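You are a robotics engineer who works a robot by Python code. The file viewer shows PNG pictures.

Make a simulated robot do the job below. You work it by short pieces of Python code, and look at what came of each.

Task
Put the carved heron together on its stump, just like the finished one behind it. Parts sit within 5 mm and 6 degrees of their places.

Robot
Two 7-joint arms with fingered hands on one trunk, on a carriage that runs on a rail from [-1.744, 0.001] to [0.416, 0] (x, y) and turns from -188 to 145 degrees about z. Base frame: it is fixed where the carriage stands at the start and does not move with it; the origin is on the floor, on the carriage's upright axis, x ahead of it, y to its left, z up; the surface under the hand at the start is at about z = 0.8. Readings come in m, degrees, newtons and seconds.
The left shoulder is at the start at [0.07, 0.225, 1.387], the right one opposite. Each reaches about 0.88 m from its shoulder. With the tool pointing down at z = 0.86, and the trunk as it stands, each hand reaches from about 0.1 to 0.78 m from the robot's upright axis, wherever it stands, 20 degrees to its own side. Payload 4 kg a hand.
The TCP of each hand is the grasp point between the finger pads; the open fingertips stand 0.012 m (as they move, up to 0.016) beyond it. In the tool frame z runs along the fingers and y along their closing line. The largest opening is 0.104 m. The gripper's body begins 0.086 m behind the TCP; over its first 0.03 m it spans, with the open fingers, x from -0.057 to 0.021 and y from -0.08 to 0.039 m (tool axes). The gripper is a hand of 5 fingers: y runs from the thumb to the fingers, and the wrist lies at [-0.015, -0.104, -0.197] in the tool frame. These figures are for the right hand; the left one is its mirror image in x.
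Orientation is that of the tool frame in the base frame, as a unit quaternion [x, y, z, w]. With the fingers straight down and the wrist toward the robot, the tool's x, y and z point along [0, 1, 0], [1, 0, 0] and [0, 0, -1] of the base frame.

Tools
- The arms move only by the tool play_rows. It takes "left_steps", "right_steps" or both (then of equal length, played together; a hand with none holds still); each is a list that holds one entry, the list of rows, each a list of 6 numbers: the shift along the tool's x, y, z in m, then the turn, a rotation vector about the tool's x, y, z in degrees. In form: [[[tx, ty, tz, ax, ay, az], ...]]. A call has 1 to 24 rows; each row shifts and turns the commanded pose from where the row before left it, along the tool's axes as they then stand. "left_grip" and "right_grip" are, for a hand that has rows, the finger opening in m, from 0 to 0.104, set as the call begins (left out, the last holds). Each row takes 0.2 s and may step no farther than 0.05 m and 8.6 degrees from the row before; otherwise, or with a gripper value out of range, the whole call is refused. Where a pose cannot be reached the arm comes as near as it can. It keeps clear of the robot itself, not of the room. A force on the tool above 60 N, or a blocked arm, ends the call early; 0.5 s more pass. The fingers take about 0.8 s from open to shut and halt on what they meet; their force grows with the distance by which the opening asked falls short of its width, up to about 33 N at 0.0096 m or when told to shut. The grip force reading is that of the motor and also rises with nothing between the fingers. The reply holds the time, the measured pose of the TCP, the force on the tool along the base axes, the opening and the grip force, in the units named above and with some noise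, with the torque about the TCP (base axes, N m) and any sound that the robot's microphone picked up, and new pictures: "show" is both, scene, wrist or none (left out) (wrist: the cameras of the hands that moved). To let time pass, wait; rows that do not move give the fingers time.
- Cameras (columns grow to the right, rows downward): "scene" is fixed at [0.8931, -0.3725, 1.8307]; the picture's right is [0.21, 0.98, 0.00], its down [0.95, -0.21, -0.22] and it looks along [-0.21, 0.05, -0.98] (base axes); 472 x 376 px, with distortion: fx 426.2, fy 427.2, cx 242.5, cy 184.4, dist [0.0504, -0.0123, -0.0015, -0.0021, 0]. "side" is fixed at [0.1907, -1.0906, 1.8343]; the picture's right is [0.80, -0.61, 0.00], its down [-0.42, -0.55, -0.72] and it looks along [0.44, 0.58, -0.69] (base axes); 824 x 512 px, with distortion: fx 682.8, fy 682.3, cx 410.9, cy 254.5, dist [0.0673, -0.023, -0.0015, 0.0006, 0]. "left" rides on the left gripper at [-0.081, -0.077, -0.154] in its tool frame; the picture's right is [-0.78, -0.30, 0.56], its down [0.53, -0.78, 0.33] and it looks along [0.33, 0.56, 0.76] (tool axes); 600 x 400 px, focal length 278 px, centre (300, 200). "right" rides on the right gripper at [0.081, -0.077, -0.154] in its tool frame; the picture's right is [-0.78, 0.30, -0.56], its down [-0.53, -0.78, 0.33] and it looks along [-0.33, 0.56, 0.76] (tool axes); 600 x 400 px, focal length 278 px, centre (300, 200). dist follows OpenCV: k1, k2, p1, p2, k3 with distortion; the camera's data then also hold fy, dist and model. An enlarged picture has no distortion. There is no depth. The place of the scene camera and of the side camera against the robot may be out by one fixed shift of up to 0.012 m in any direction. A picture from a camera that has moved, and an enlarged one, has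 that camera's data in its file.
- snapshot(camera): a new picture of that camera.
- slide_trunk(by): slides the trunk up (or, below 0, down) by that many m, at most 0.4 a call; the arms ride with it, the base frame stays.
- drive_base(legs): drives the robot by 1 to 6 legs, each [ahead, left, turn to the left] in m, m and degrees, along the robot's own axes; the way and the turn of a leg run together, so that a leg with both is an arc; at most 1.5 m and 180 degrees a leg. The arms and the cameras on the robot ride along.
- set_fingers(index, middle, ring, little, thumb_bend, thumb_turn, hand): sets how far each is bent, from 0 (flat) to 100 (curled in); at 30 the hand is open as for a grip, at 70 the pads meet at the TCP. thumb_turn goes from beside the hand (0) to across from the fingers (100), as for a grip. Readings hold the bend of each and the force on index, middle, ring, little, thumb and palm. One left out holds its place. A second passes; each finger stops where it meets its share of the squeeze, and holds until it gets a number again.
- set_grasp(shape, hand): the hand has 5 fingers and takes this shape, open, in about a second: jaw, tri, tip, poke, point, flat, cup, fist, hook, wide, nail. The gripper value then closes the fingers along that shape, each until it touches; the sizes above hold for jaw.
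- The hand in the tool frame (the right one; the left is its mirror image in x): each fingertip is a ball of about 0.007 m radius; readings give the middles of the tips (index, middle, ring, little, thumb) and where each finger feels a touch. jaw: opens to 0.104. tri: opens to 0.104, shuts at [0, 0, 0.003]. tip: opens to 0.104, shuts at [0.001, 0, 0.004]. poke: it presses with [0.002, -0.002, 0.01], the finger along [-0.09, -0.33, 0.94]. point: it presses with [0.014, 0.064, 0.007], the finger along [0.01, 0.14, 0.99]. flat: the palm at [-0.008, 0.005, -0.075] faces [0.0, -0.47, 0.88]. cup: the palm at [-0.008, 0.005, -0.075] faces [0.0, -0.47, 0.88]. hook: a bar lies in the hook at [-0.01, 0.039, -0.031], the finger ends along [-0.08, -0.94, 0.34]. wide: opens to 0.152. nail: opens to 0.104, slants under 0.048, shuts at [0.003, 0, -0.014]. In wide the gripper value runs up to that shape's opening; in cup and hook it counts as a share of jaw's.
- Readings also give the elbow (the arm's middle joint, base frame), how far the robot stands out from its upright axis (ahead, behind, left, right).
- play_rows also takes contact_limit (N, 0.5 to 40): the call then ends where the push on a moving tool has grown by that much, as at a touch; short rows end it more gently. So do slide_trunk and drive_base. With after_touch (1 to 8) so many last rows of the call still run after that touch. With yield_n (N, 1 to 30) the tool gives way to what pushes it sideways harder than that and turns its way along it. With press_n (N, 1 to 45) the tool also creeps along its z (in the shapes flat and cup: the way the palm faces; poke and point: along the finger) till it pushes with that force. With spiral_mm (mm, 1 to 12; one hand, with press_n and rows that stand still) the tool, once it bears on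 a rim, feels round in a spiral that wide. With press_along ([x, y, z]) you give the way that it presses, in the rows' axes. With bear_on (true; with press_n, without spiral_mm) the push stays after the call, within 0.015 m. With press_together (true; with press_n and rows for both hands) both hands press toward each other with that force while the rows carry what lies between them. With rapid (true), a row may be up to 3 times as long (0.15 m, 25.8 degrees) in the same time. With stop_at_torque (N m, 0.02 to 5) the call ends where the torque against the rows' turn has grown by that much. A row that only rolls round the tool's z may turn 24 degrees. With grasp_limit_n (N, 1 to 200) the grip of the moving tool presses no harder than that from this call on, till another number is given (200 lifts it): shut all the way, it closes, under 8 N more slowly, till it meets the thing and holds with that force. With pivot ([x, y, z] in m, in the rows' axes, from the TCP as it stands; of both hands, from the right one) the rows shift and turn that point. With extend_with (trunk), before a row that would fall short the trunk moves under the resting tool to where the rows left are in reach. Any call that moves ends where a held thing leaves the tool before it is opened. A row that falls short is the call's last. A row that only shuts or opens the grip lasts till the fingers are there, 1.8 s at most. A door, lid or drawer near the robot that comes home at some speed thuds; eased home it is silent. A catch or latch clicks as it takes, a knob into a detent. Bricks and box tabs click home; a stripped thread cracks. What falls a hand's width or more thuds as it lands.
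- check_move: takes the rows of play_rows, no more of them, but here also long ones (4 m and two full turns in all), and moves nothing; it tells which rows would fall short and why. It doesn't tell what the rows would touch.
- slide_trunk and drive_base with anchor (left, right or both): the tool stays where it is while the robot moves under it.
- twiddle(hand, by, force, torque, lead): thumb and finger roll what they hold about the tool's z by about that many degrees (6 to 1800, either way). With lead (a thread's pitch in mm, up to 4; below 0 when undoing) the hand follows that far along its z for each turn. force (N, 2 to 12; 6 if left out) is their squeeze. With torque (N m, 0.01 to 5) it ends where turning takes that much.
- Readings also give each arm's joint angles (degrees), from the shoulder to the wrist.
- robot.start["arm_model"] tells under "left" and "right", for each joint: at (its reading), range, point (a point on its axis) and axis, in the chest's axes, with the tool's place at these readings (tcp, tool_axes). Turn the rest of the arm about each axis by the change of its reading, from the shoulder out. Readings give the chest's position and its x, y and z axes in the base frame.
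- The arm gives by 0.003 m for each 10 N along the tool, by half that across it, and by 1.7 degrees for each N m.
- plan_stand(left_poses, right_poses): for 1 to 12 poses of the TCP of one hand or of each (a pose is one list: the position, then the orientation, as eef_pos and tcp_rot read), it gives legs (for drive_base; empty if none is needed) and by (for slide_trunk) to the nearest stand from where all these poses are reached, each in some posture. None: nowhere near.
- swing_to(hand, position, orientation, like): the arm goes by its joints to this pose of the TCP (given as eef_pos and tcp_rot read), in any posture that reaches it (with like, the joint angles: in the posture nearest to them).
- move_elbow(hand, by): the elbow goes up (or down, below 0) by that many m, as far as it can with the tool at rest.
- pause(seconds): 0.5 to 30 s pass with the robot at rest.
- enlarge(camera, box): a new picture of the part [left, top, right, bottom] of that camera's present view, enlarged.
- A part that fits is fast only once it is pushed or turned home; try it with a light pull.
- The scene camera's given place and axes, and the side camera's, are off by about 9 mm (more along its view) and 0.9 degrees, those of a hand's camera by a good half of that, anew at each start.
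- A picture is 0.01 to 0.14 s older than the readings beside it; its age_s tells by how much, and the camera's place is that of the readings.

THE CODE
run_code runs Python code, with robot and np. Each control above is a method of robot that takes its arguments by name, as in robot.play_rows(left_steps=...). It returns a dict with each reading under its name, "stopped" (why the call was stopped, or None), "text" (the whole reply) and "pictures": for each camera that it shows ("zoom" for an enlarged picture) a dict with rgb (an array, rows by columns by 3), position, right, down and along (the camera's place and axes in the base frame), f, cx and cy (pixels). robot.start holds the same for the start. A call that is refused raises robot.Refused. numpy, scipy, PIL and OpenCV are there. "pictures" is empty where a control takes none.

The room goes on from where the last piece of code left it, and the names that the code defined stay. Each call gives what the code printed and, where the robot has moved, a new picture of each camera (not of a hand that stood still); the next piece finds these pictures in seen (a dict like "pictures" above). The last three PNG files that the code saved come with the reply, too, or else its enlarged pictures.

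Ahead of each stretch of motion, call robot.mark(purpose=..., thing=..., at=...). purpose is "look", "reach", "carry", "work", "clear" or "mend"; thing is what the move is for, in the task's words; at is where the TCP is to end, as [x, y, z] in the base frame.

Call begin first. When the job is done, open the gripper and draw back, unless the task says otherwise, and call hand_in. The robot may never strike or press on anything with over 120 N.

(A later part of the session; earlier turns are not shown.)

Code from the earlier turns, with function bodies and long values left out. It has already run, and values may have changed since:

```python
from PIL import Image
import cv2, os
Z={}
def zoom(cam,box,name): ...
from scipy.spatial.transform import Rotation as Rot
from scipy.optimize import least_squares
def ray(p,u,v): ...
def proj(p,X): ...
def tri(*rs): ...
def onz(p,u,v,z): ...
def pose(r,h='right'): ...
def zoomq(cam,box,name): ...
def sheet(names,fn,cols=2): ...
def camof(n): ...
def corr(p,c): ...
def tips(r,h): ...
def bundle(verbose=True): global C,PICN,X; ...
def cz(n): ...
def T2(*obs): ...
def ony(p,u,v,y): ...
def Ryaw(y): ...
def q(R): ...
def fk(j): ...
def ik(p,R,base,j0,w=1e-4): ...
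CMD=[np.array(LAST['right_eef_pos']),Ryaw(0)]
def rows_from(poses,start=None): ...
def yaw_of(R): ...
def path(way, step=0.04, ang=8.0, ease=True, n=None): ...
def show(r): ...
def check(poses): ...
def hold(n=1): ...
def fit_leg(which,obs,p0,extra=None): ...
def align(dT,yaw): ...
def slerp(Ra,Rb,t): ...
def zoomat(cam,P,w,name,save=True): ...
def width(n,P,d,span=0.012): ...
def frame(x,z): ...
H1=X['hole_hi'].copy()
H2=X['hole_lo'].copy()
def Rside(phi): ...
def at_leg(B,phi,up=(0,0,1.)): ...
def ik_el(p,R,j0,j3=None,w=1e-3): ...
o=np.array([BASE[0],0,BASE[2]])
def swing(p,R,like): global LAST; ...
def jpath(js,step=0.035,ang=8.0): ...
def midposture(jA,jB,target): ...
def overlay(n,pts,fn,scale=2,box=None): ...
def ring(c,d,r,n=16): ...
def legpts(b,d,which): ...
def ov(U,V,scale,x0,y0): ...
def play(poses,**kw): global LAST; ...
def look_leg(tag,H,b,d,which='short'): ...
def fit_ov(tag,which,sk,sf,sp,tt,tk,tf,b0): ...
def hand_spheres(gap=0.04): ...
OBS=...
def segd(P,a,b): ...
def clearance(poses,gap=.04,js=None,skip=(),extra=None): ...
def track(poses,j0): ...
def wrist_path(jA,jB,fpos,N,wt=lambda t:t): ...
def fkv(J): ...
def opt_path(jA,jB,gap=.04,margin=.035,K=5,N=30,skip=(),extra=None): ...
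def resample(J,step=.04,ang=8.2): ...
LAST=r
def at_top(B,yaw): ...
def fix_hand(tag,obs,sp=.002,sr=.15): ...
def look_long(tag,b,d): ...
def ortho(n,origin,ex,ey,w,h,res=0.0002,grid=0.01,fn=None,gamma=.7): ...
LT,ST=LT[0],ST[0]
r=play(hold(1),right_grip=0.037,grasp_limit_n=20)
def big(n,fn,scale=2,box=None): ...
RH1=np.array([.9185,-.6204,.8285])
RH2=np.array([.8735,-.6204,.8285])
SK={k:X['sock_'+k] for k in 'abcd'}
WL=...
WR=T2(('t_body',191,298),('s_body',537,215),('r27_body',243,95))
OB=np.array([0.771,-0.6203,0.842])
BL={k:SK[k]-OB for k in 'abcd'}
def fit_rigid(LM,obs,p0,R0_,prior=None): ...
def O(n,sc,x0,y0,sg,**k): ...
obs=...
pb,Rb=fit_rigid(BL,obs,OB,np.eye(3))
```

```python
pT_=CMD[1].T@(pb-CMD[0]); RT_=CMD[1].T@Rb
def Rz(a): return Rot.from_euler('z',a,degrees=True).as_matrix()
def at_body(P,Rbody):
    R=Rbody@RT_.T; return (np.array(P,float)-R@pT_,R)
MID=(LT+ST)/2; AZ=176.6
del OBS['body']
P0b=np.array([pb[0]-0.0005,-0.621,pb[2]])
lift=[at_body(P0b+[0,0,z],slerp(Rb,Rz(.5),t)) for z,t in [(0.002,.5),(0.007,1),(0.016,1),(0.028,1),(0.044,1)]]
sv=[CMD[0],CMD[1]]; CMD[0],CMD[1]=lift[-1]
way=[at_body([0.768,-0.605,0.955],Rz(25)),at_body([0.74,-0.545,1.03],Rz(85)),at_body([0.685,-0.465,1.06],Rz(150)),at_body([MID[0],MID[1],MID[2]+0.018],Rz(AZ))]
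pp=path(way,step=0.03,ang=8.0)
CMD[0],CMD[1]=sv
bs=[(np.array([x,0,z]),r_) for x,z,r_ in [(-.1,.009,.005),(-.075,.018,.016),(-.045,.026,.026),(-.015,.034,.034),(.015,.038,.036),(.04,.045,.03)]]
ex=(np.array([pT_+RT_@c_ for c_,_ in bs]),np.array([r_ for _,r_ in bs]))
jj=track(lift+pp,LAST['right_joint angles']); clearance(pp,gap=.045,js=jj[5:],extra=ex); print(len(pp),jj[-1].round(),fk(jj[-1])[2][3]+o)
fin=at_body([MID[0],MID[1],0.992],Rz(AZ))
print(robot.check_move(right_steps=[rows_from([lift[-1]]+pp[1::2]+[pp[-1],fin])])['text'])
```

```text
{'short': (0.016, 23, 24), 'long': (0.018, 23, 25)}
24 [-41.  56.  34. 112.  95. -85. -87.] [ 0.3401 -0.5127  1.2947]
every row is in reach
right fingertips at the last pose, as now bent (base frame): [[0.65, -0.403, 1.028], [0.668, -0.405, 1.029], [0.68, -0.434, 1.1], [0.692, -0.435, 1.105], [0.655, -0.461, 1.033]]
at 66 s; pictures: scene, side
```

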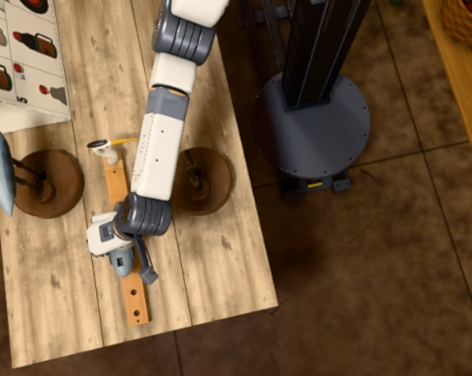

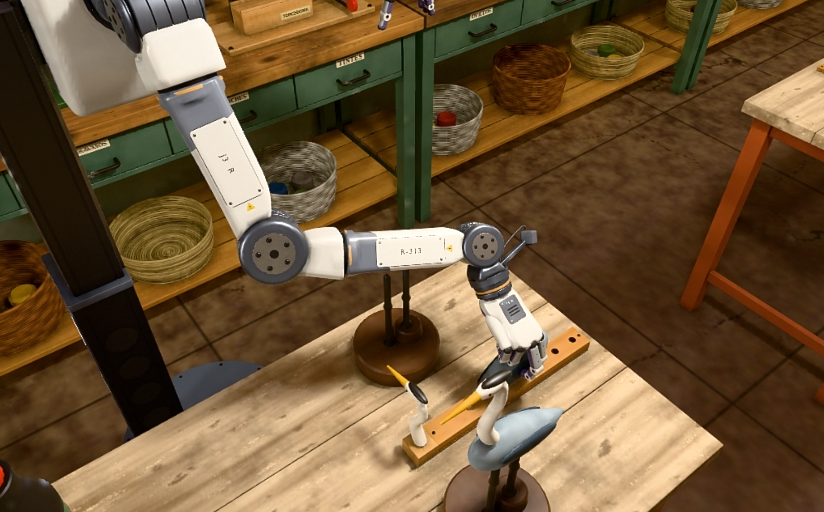

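```python
robot.mark(purpose='carry',thing='body of the heron',at=fin[0].tolist())
r=play(lift); print(r['right_fingertips'],r.get('right_touch'))
zoomq('right',[190,175,340,275],'r31_body'); big('r31_body','a.png')
d_=np.abs(Z['r31_body']['rgb'].astype(float)-Z['r30_body']['rgb']).mean()
```

```text
t 67.9 stop None | pos [ 0.7736 -0.6202  0.9263] yaw -90.2 z-axis [-0.0239  0.064  -0.9977] | F [-0.3, 0.0, -2.1] T [0.01, 0.02, -0.02]
   gap 0.0414 ff [7.2, 7.4, 0.0, 0.1, 14.8, 0.1] j [1.4, 29.0, 19.6, 78.1, -5.0, -78.7, 70.1] elbow [0.4718, -0.3946, 1.1468]
    ["right joints allow a turn about the tool's z of: [80.0, -140.0]"]
[[0.0091, 0.0279, 0.0037], [-0.009, 0.0285, 0.0049], [-0.0248, -0.0047, -0.0652], [-0.0368, -0.0055, -0.0702], [0.0002, -0.03, 0.0025]] [[0.0098, 0.0242, 0.0046], [-0.0078, 0.0236, 0.0046], None, None, [-0.0002, -0.0248, 0.0035]]
at 68 s; pictures: scene, right, side, a.png
```

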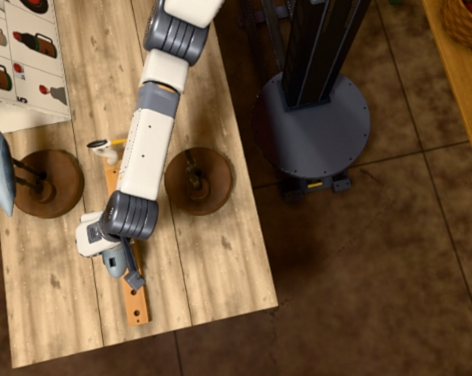

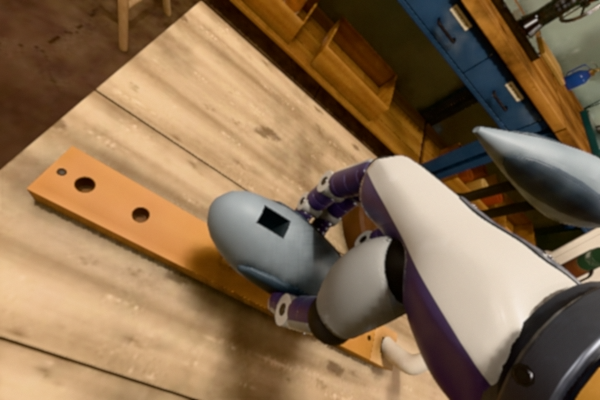

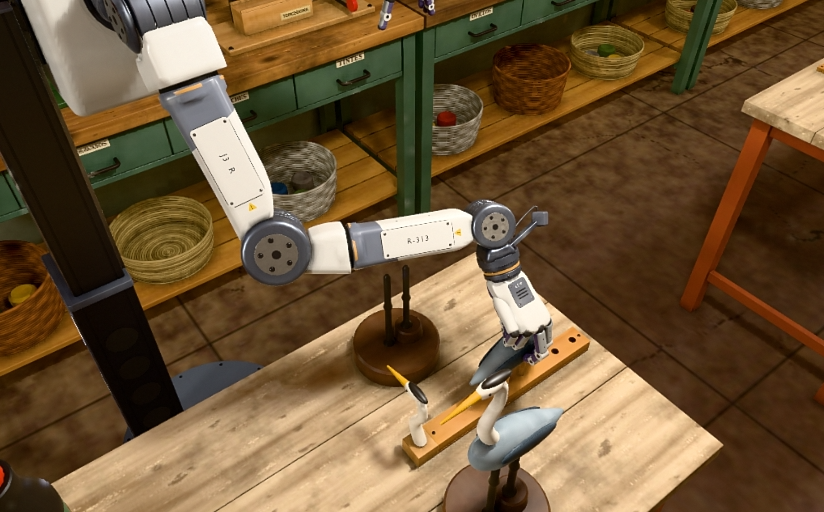

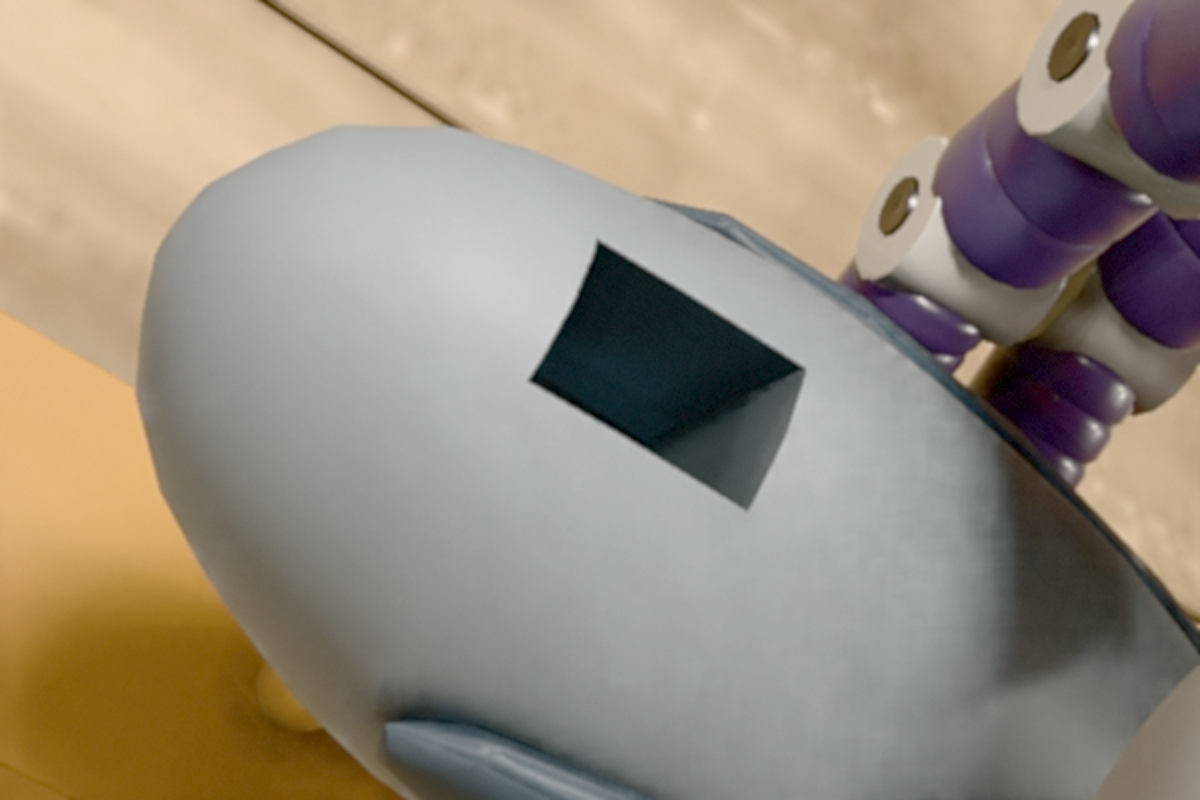

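```python
r=play(pp); print(r['right_fingertips'],r.get('right_touch'),CMD[0]-pose(r)[0])
def look_body(tag):
    zoomq('right',[190,175,340,275],'r'+tag+'_body'); zoomat('side',MID+[0.012,0,.03],180,'s_body'+tag,False); zoomat('scene',MID+[0.015,0,.05],130,'t_body'+tag,False)
    P=CMD[0]+CMD[1]@pT_; R=CMD[1]@RT_; pts=[P+R@v for v in BL.values()]
    overlay('r'+tag+'_body',[],'a.png',2); overlay('s_body'+tag,pts,'b.png',2); overlay('t_body'+tag,pts,'c.png',3)
look_body('32')
```

```text
t 73.1 stop None | pos [ 0.6578 -0.4317  1.0758] yaw 85.9 z-axis [ 0.0197 -0.0667 -0.9976] | F [0.7, 0.1, -1.4] T [-0.02, 0.0, -0.02]
   gap 0.0408 ff [6.3, 6.3, 0.0, 0.0, 13.0, 0.0] j [-42.8, 57.4, 34.1, 112.3, 96.5, -82.9, -87.1] elbow [0.3403, -0.5172, 1.3037]
    ["right joints allow a turn about the tool's z of: [170.0, -130.0]"]
[[0.0091, 0.0279, 0.0037], [-0.0081, 0.0277, 0.0042], [-0.0248, -0.0047, -0.0652], [-0.0368, -0.0055, -0.0702], [0.0002, -0.03, 0.0025]] [[0.0092, 0.0232, 0.0054], [-0.0084, 0.0234, 0.005], None, None, [0.0011, -0.0243, 0.004]] [-0.0009 -0.0008 -0.0004]
at 73 s; pictures: scene, right, side, a.png, b.png, c.png
```

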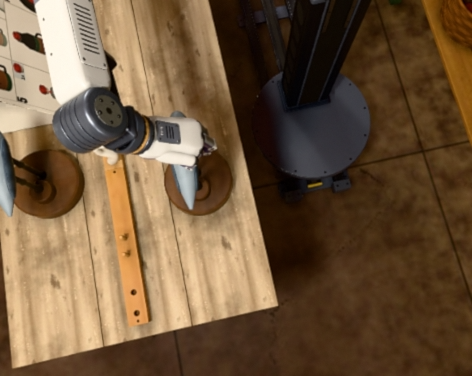

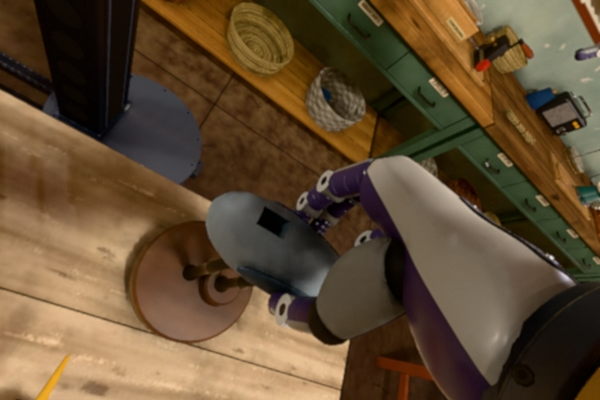

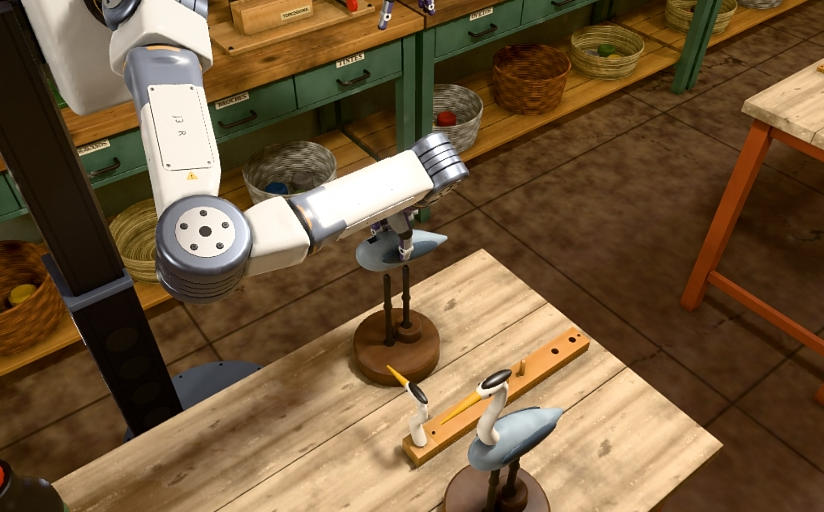

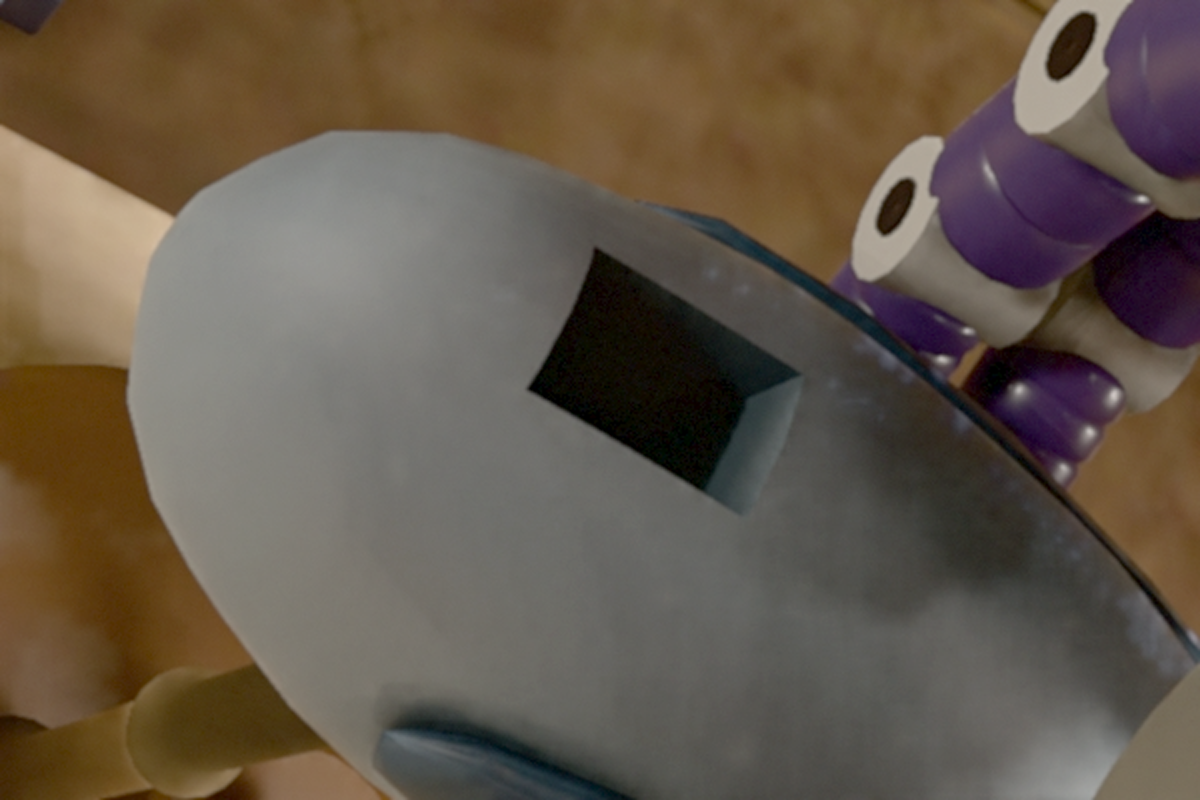

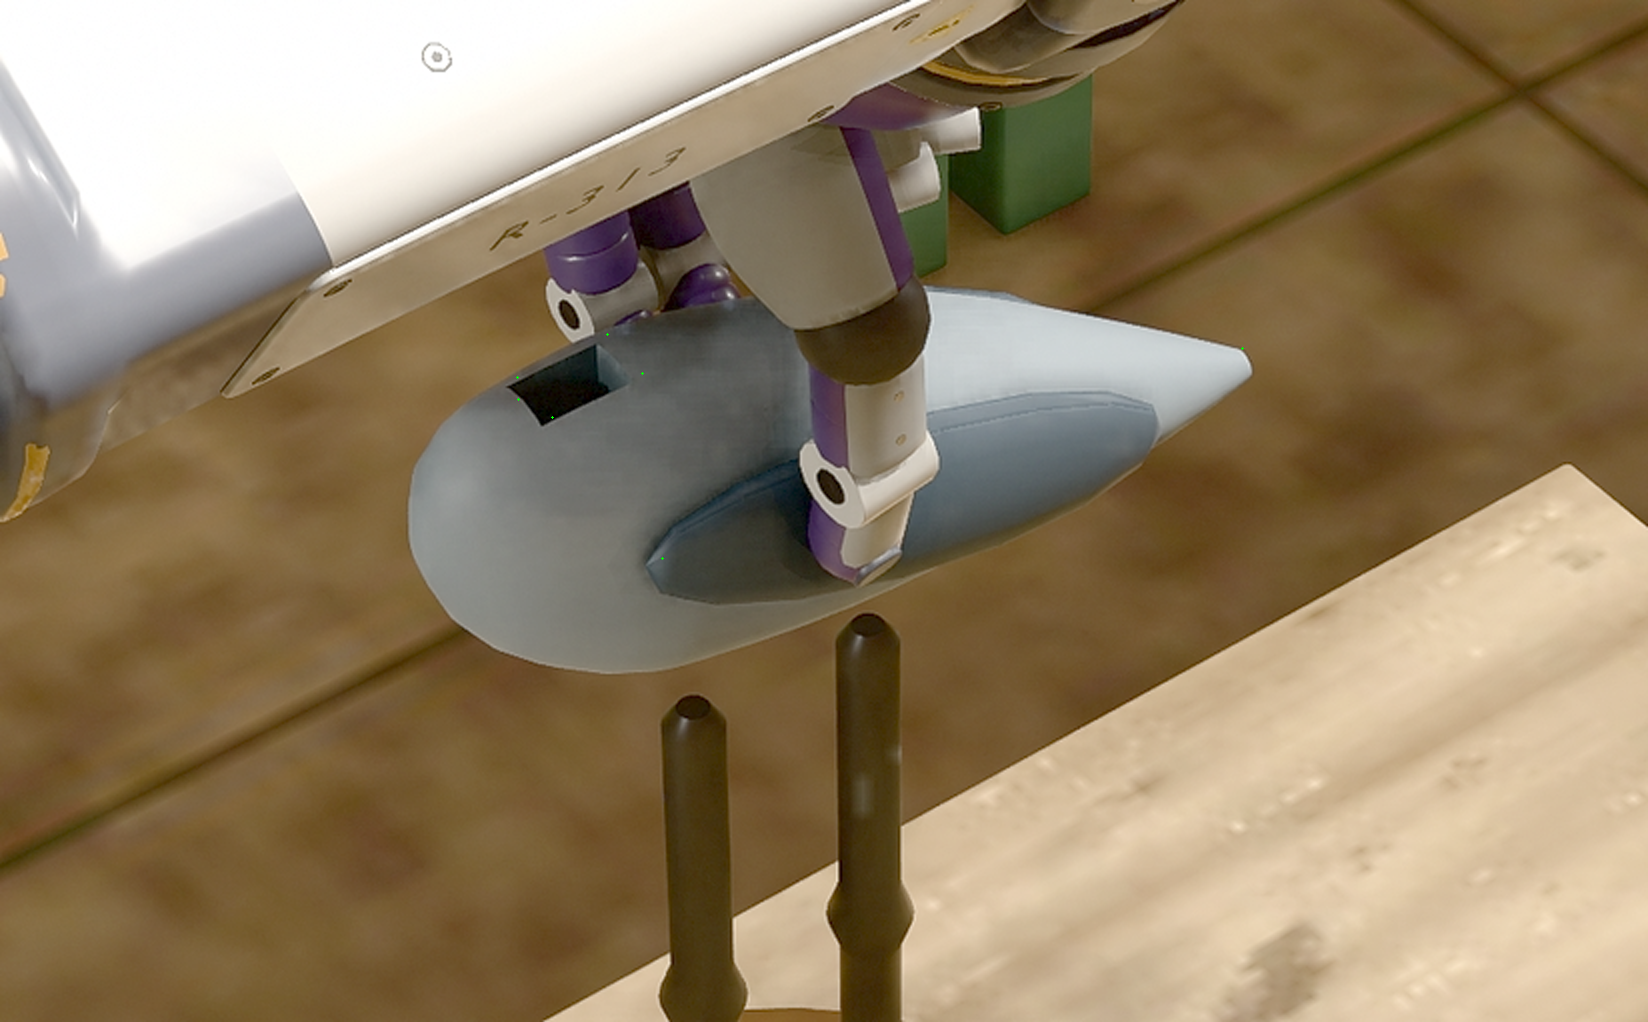

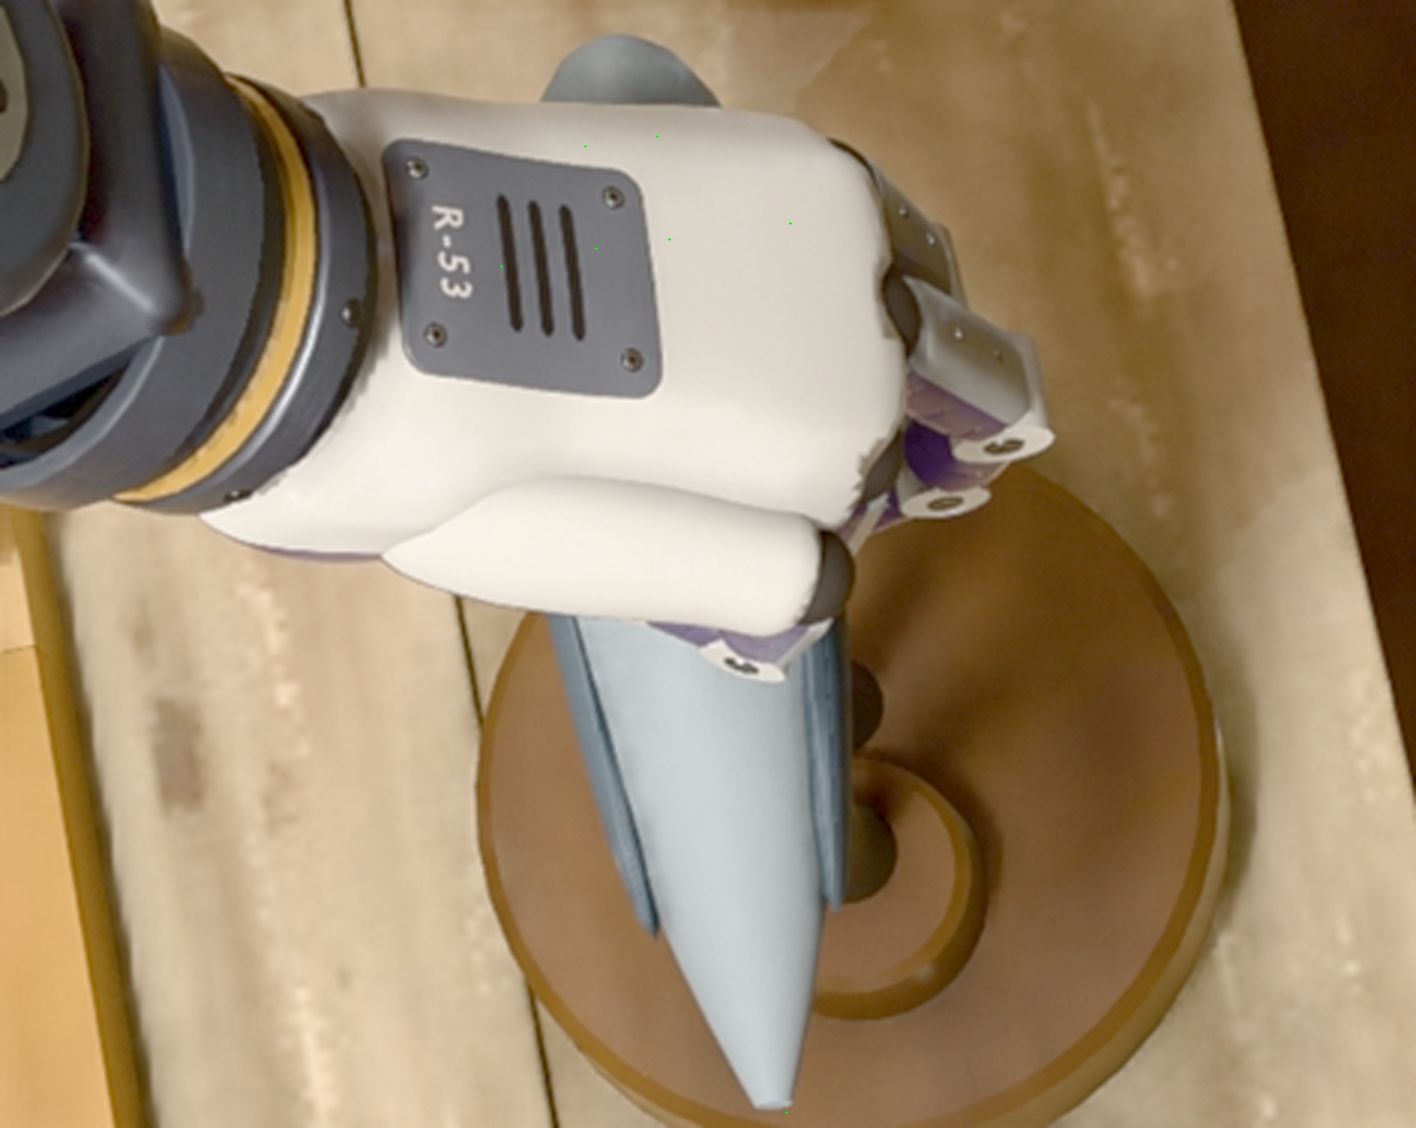

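```python
zoomq('right',[160,230,280,310],'r32_legs'); big('r32_legs','a.png',2)
print(proj(cz('r32_legs'),np.array([H2,H1,H2+[0,0,.0985],H1+[0,0,.0725]]))*2)
print(proj(cz('s_body32'),np.array([LT,ST]))*2)
zoomq('side',[485,335,622,420],'s_pins'); zoomq('scene',[85,215,165,279],'t_pins'); sheet(['s_pins','t_pins'],'b.png')
```

```text
[[293.9697 420.1622]
 [607.2667 533.4949]
 [529.1802 353.6917]
 [830.3049 508.0564]]
[[692.5287 705.8423]
 [866.7228 623.7331]]
b.png 511 824
at 73 s; pictures: a.png, b.png
```

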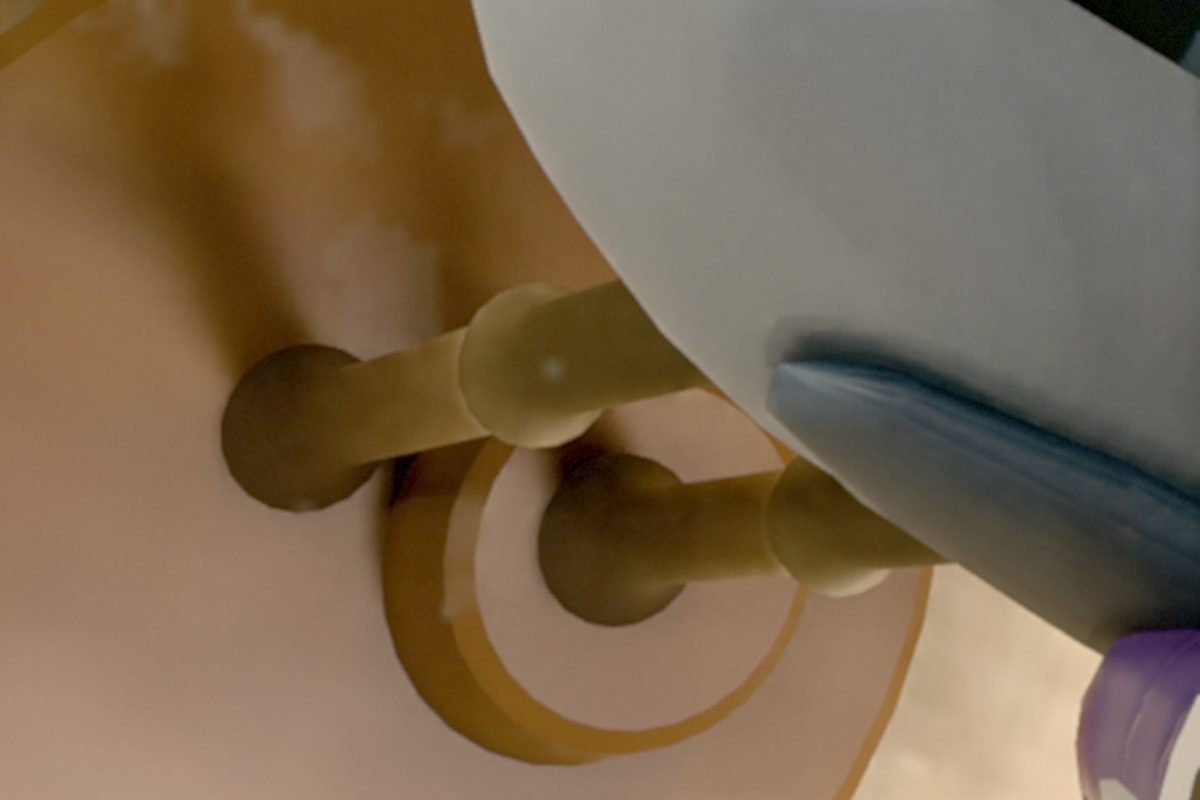

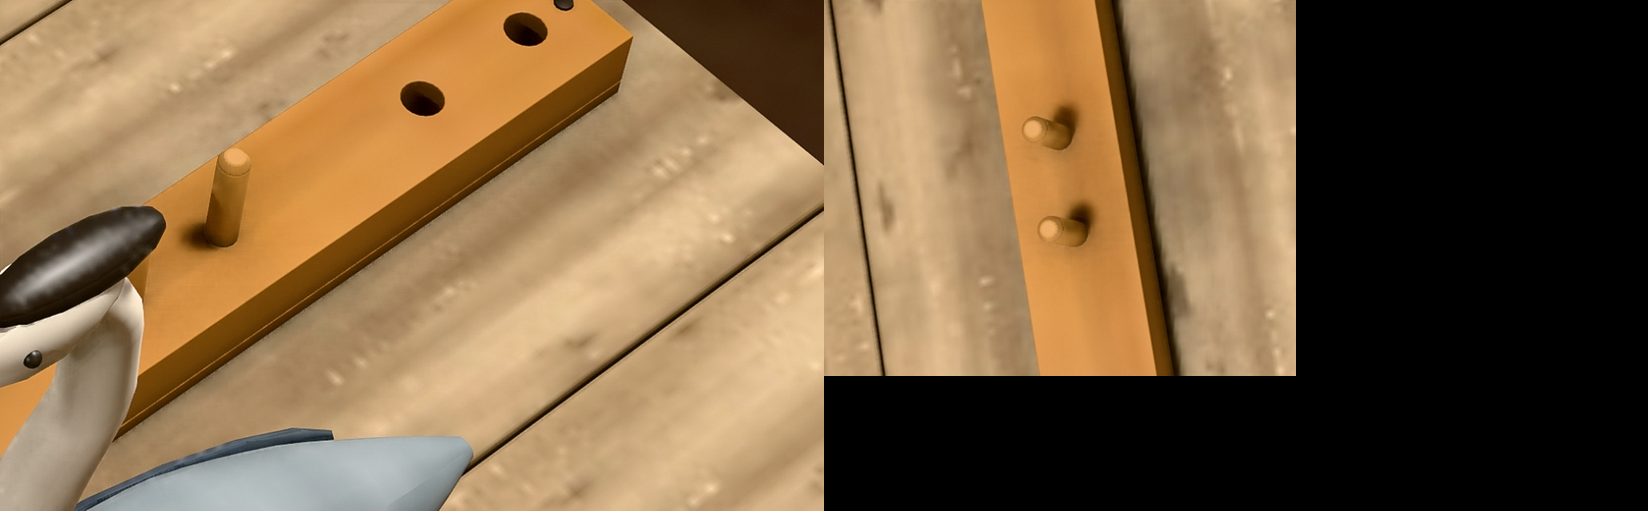

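```python
pf=T2(('s_pins',235,157),('t_pins',224,229)); print('front pin',pf,'rear',onz(cz('t_pins'),208,129,pf[0][2]))
kL=H2+(LT-H2)*.0985/.1745; kS=H1+(ST-H1)*.0725/.149
fix_hand('32',[('r32_legs',H2,*ov(301,428,2,0,0)),('r32_legs',H1,*ov(618,540,2,0,0)),('r32_legs',kL,*ov(535,365,2,0,0)),('r32_legs',kS,*ov(838,520,2,0,0))],sr=.2)
obs=O('r32_body',2,0,0,.0003,a=(529,388),b=(595,247),c=(803,376),d=(745,514),wl=(384,735))+O('s_body32',2,0,0,.0003,a=(541,427),b=(507,387),c=(597,345),d=(630,383),wl=(648,565),tail=(1246,359))+O('t_body32',3,0,0,.0003,tail=(774,1104))
pb,Rb=fit_rigid(BL,obs,MID+[0,0,.018],Rz(AZ))
print('front hole - long top',pb+Rb@[.019,0,0]-LT,'rear hole - short top',pb+Rb@[-.019,0,0]-ST)
print('in tool',CMD[1].T@(pb-CMD[0]),pT_,np.degrees(Rot.from_matrix(RT_.T@CMD[1].T@Rb).as_rotvec()))
```

```text
front pin (array([ 0.7894, -0.6205,  0.8652]), [0.2, 0.2]) rear [ 0.7517 -0.6207  0.8652]
hand fix [ 0.2224 -1.0392  0.7516] [-0.0534 -0.1719  0.0818] [ 0.2 -0.  -1.4  0.6  1.  -0.2  0.1 -0.4]
pos [ 0.6564 -0.4323  1.0325] rot vs nominal (deg, base xyz) [-0.7387 -0.4596 -0.7382] 
 res [-0.8 -1.   0.6 -0.4  0.4  0.2 -0.1  0.5  0.5  0.8 -0.7  0.  -0.4  0.2  0.1 -0.2  0.8 -0.   1.   0.9 -1.1 -0.  -0.4  0.5] 
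 sd [0.3807 0.7437 0.4139 0.7426 0.2539 0.3341]
front hole - long top [-0.0018 -0.0008  0.0168] rear hole - short top [-0.0011 -0.001   0.0166]
in tool [0.0015 0.0028 0.0428] [0.0001 0.0038 0.0415] [ 0.7102  0.5026 -0.7382]
at 73 s; pictures: none, as the robot has not moved
```

```python
OB2=np.array([-0.0005,0,0])
pT_=CMD[1].T@(pb+Rb@OB2-CMD[0]); RT_=CMD[1].T@Rb
BL={k:v-OB2 for k,v in BL.items()}
AZ=176.4
r=play(path([at_body(MID+[0,0,0.003],Rz(AZ))],n=3)); print(CMD[0]-pose(r)[0])
def look_body(tag):
    zoomq('right',[190,175,340,275],'r'+tag+'_body'); zoomq('right',[160,230,280,310],'r'+tag+'_legs'); zoomat('side',MID+[0.012,0,.03],180,'s_body'+tag,False); zoomat('scene',MID+[0.015,0,.05],130,'t_body'+tag,False)
    P=CMD[0]+CMD[1]@pT_; R=CMD[1]@RT_; pts=[P+R@v for v in BL.values()]
    overlay('s_body'+tag,pts,'b.png',2); overlay('t_body'+tag,pts,'c.png',3)
    a=[(255*(Z['r'+tag+n]['rgb']/255.)**.6).astype(np.uint8) for n in ['_body','_legs']]
    Image.fromarray(cv2.resize(np.vstack(a),None,fx=2,fy=2,interpolation=cv2.INTER_CUBIC)).save('a.png')
look_body('33')
```

```text
t 74.2 stop None | pos [ 0.6587 -0.4322  1.0626] yaw 86.4 z-axis [ 0.0103 -0.0543 -0.9985] | F [-0.4, -0.3, -1.8] T [0.0, 0.01, -0.04]
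   gap 0.0408 ff [6.3, 6.3, 0.0, 0.0, 13.0, 0.0] j [-41.1, 57.9, 30.7, 109.9, 96.7, -81.9, -88.8] elbow [0.346, -0.5148, 1.3056]
    ["right joints allow a turn about the tool's z of: [170.0, -130.0]"]
[-0.0005  0.0001 -0.0009]
at 74 s; pictures: scene, right, side, b.png, c.png, a.png
```

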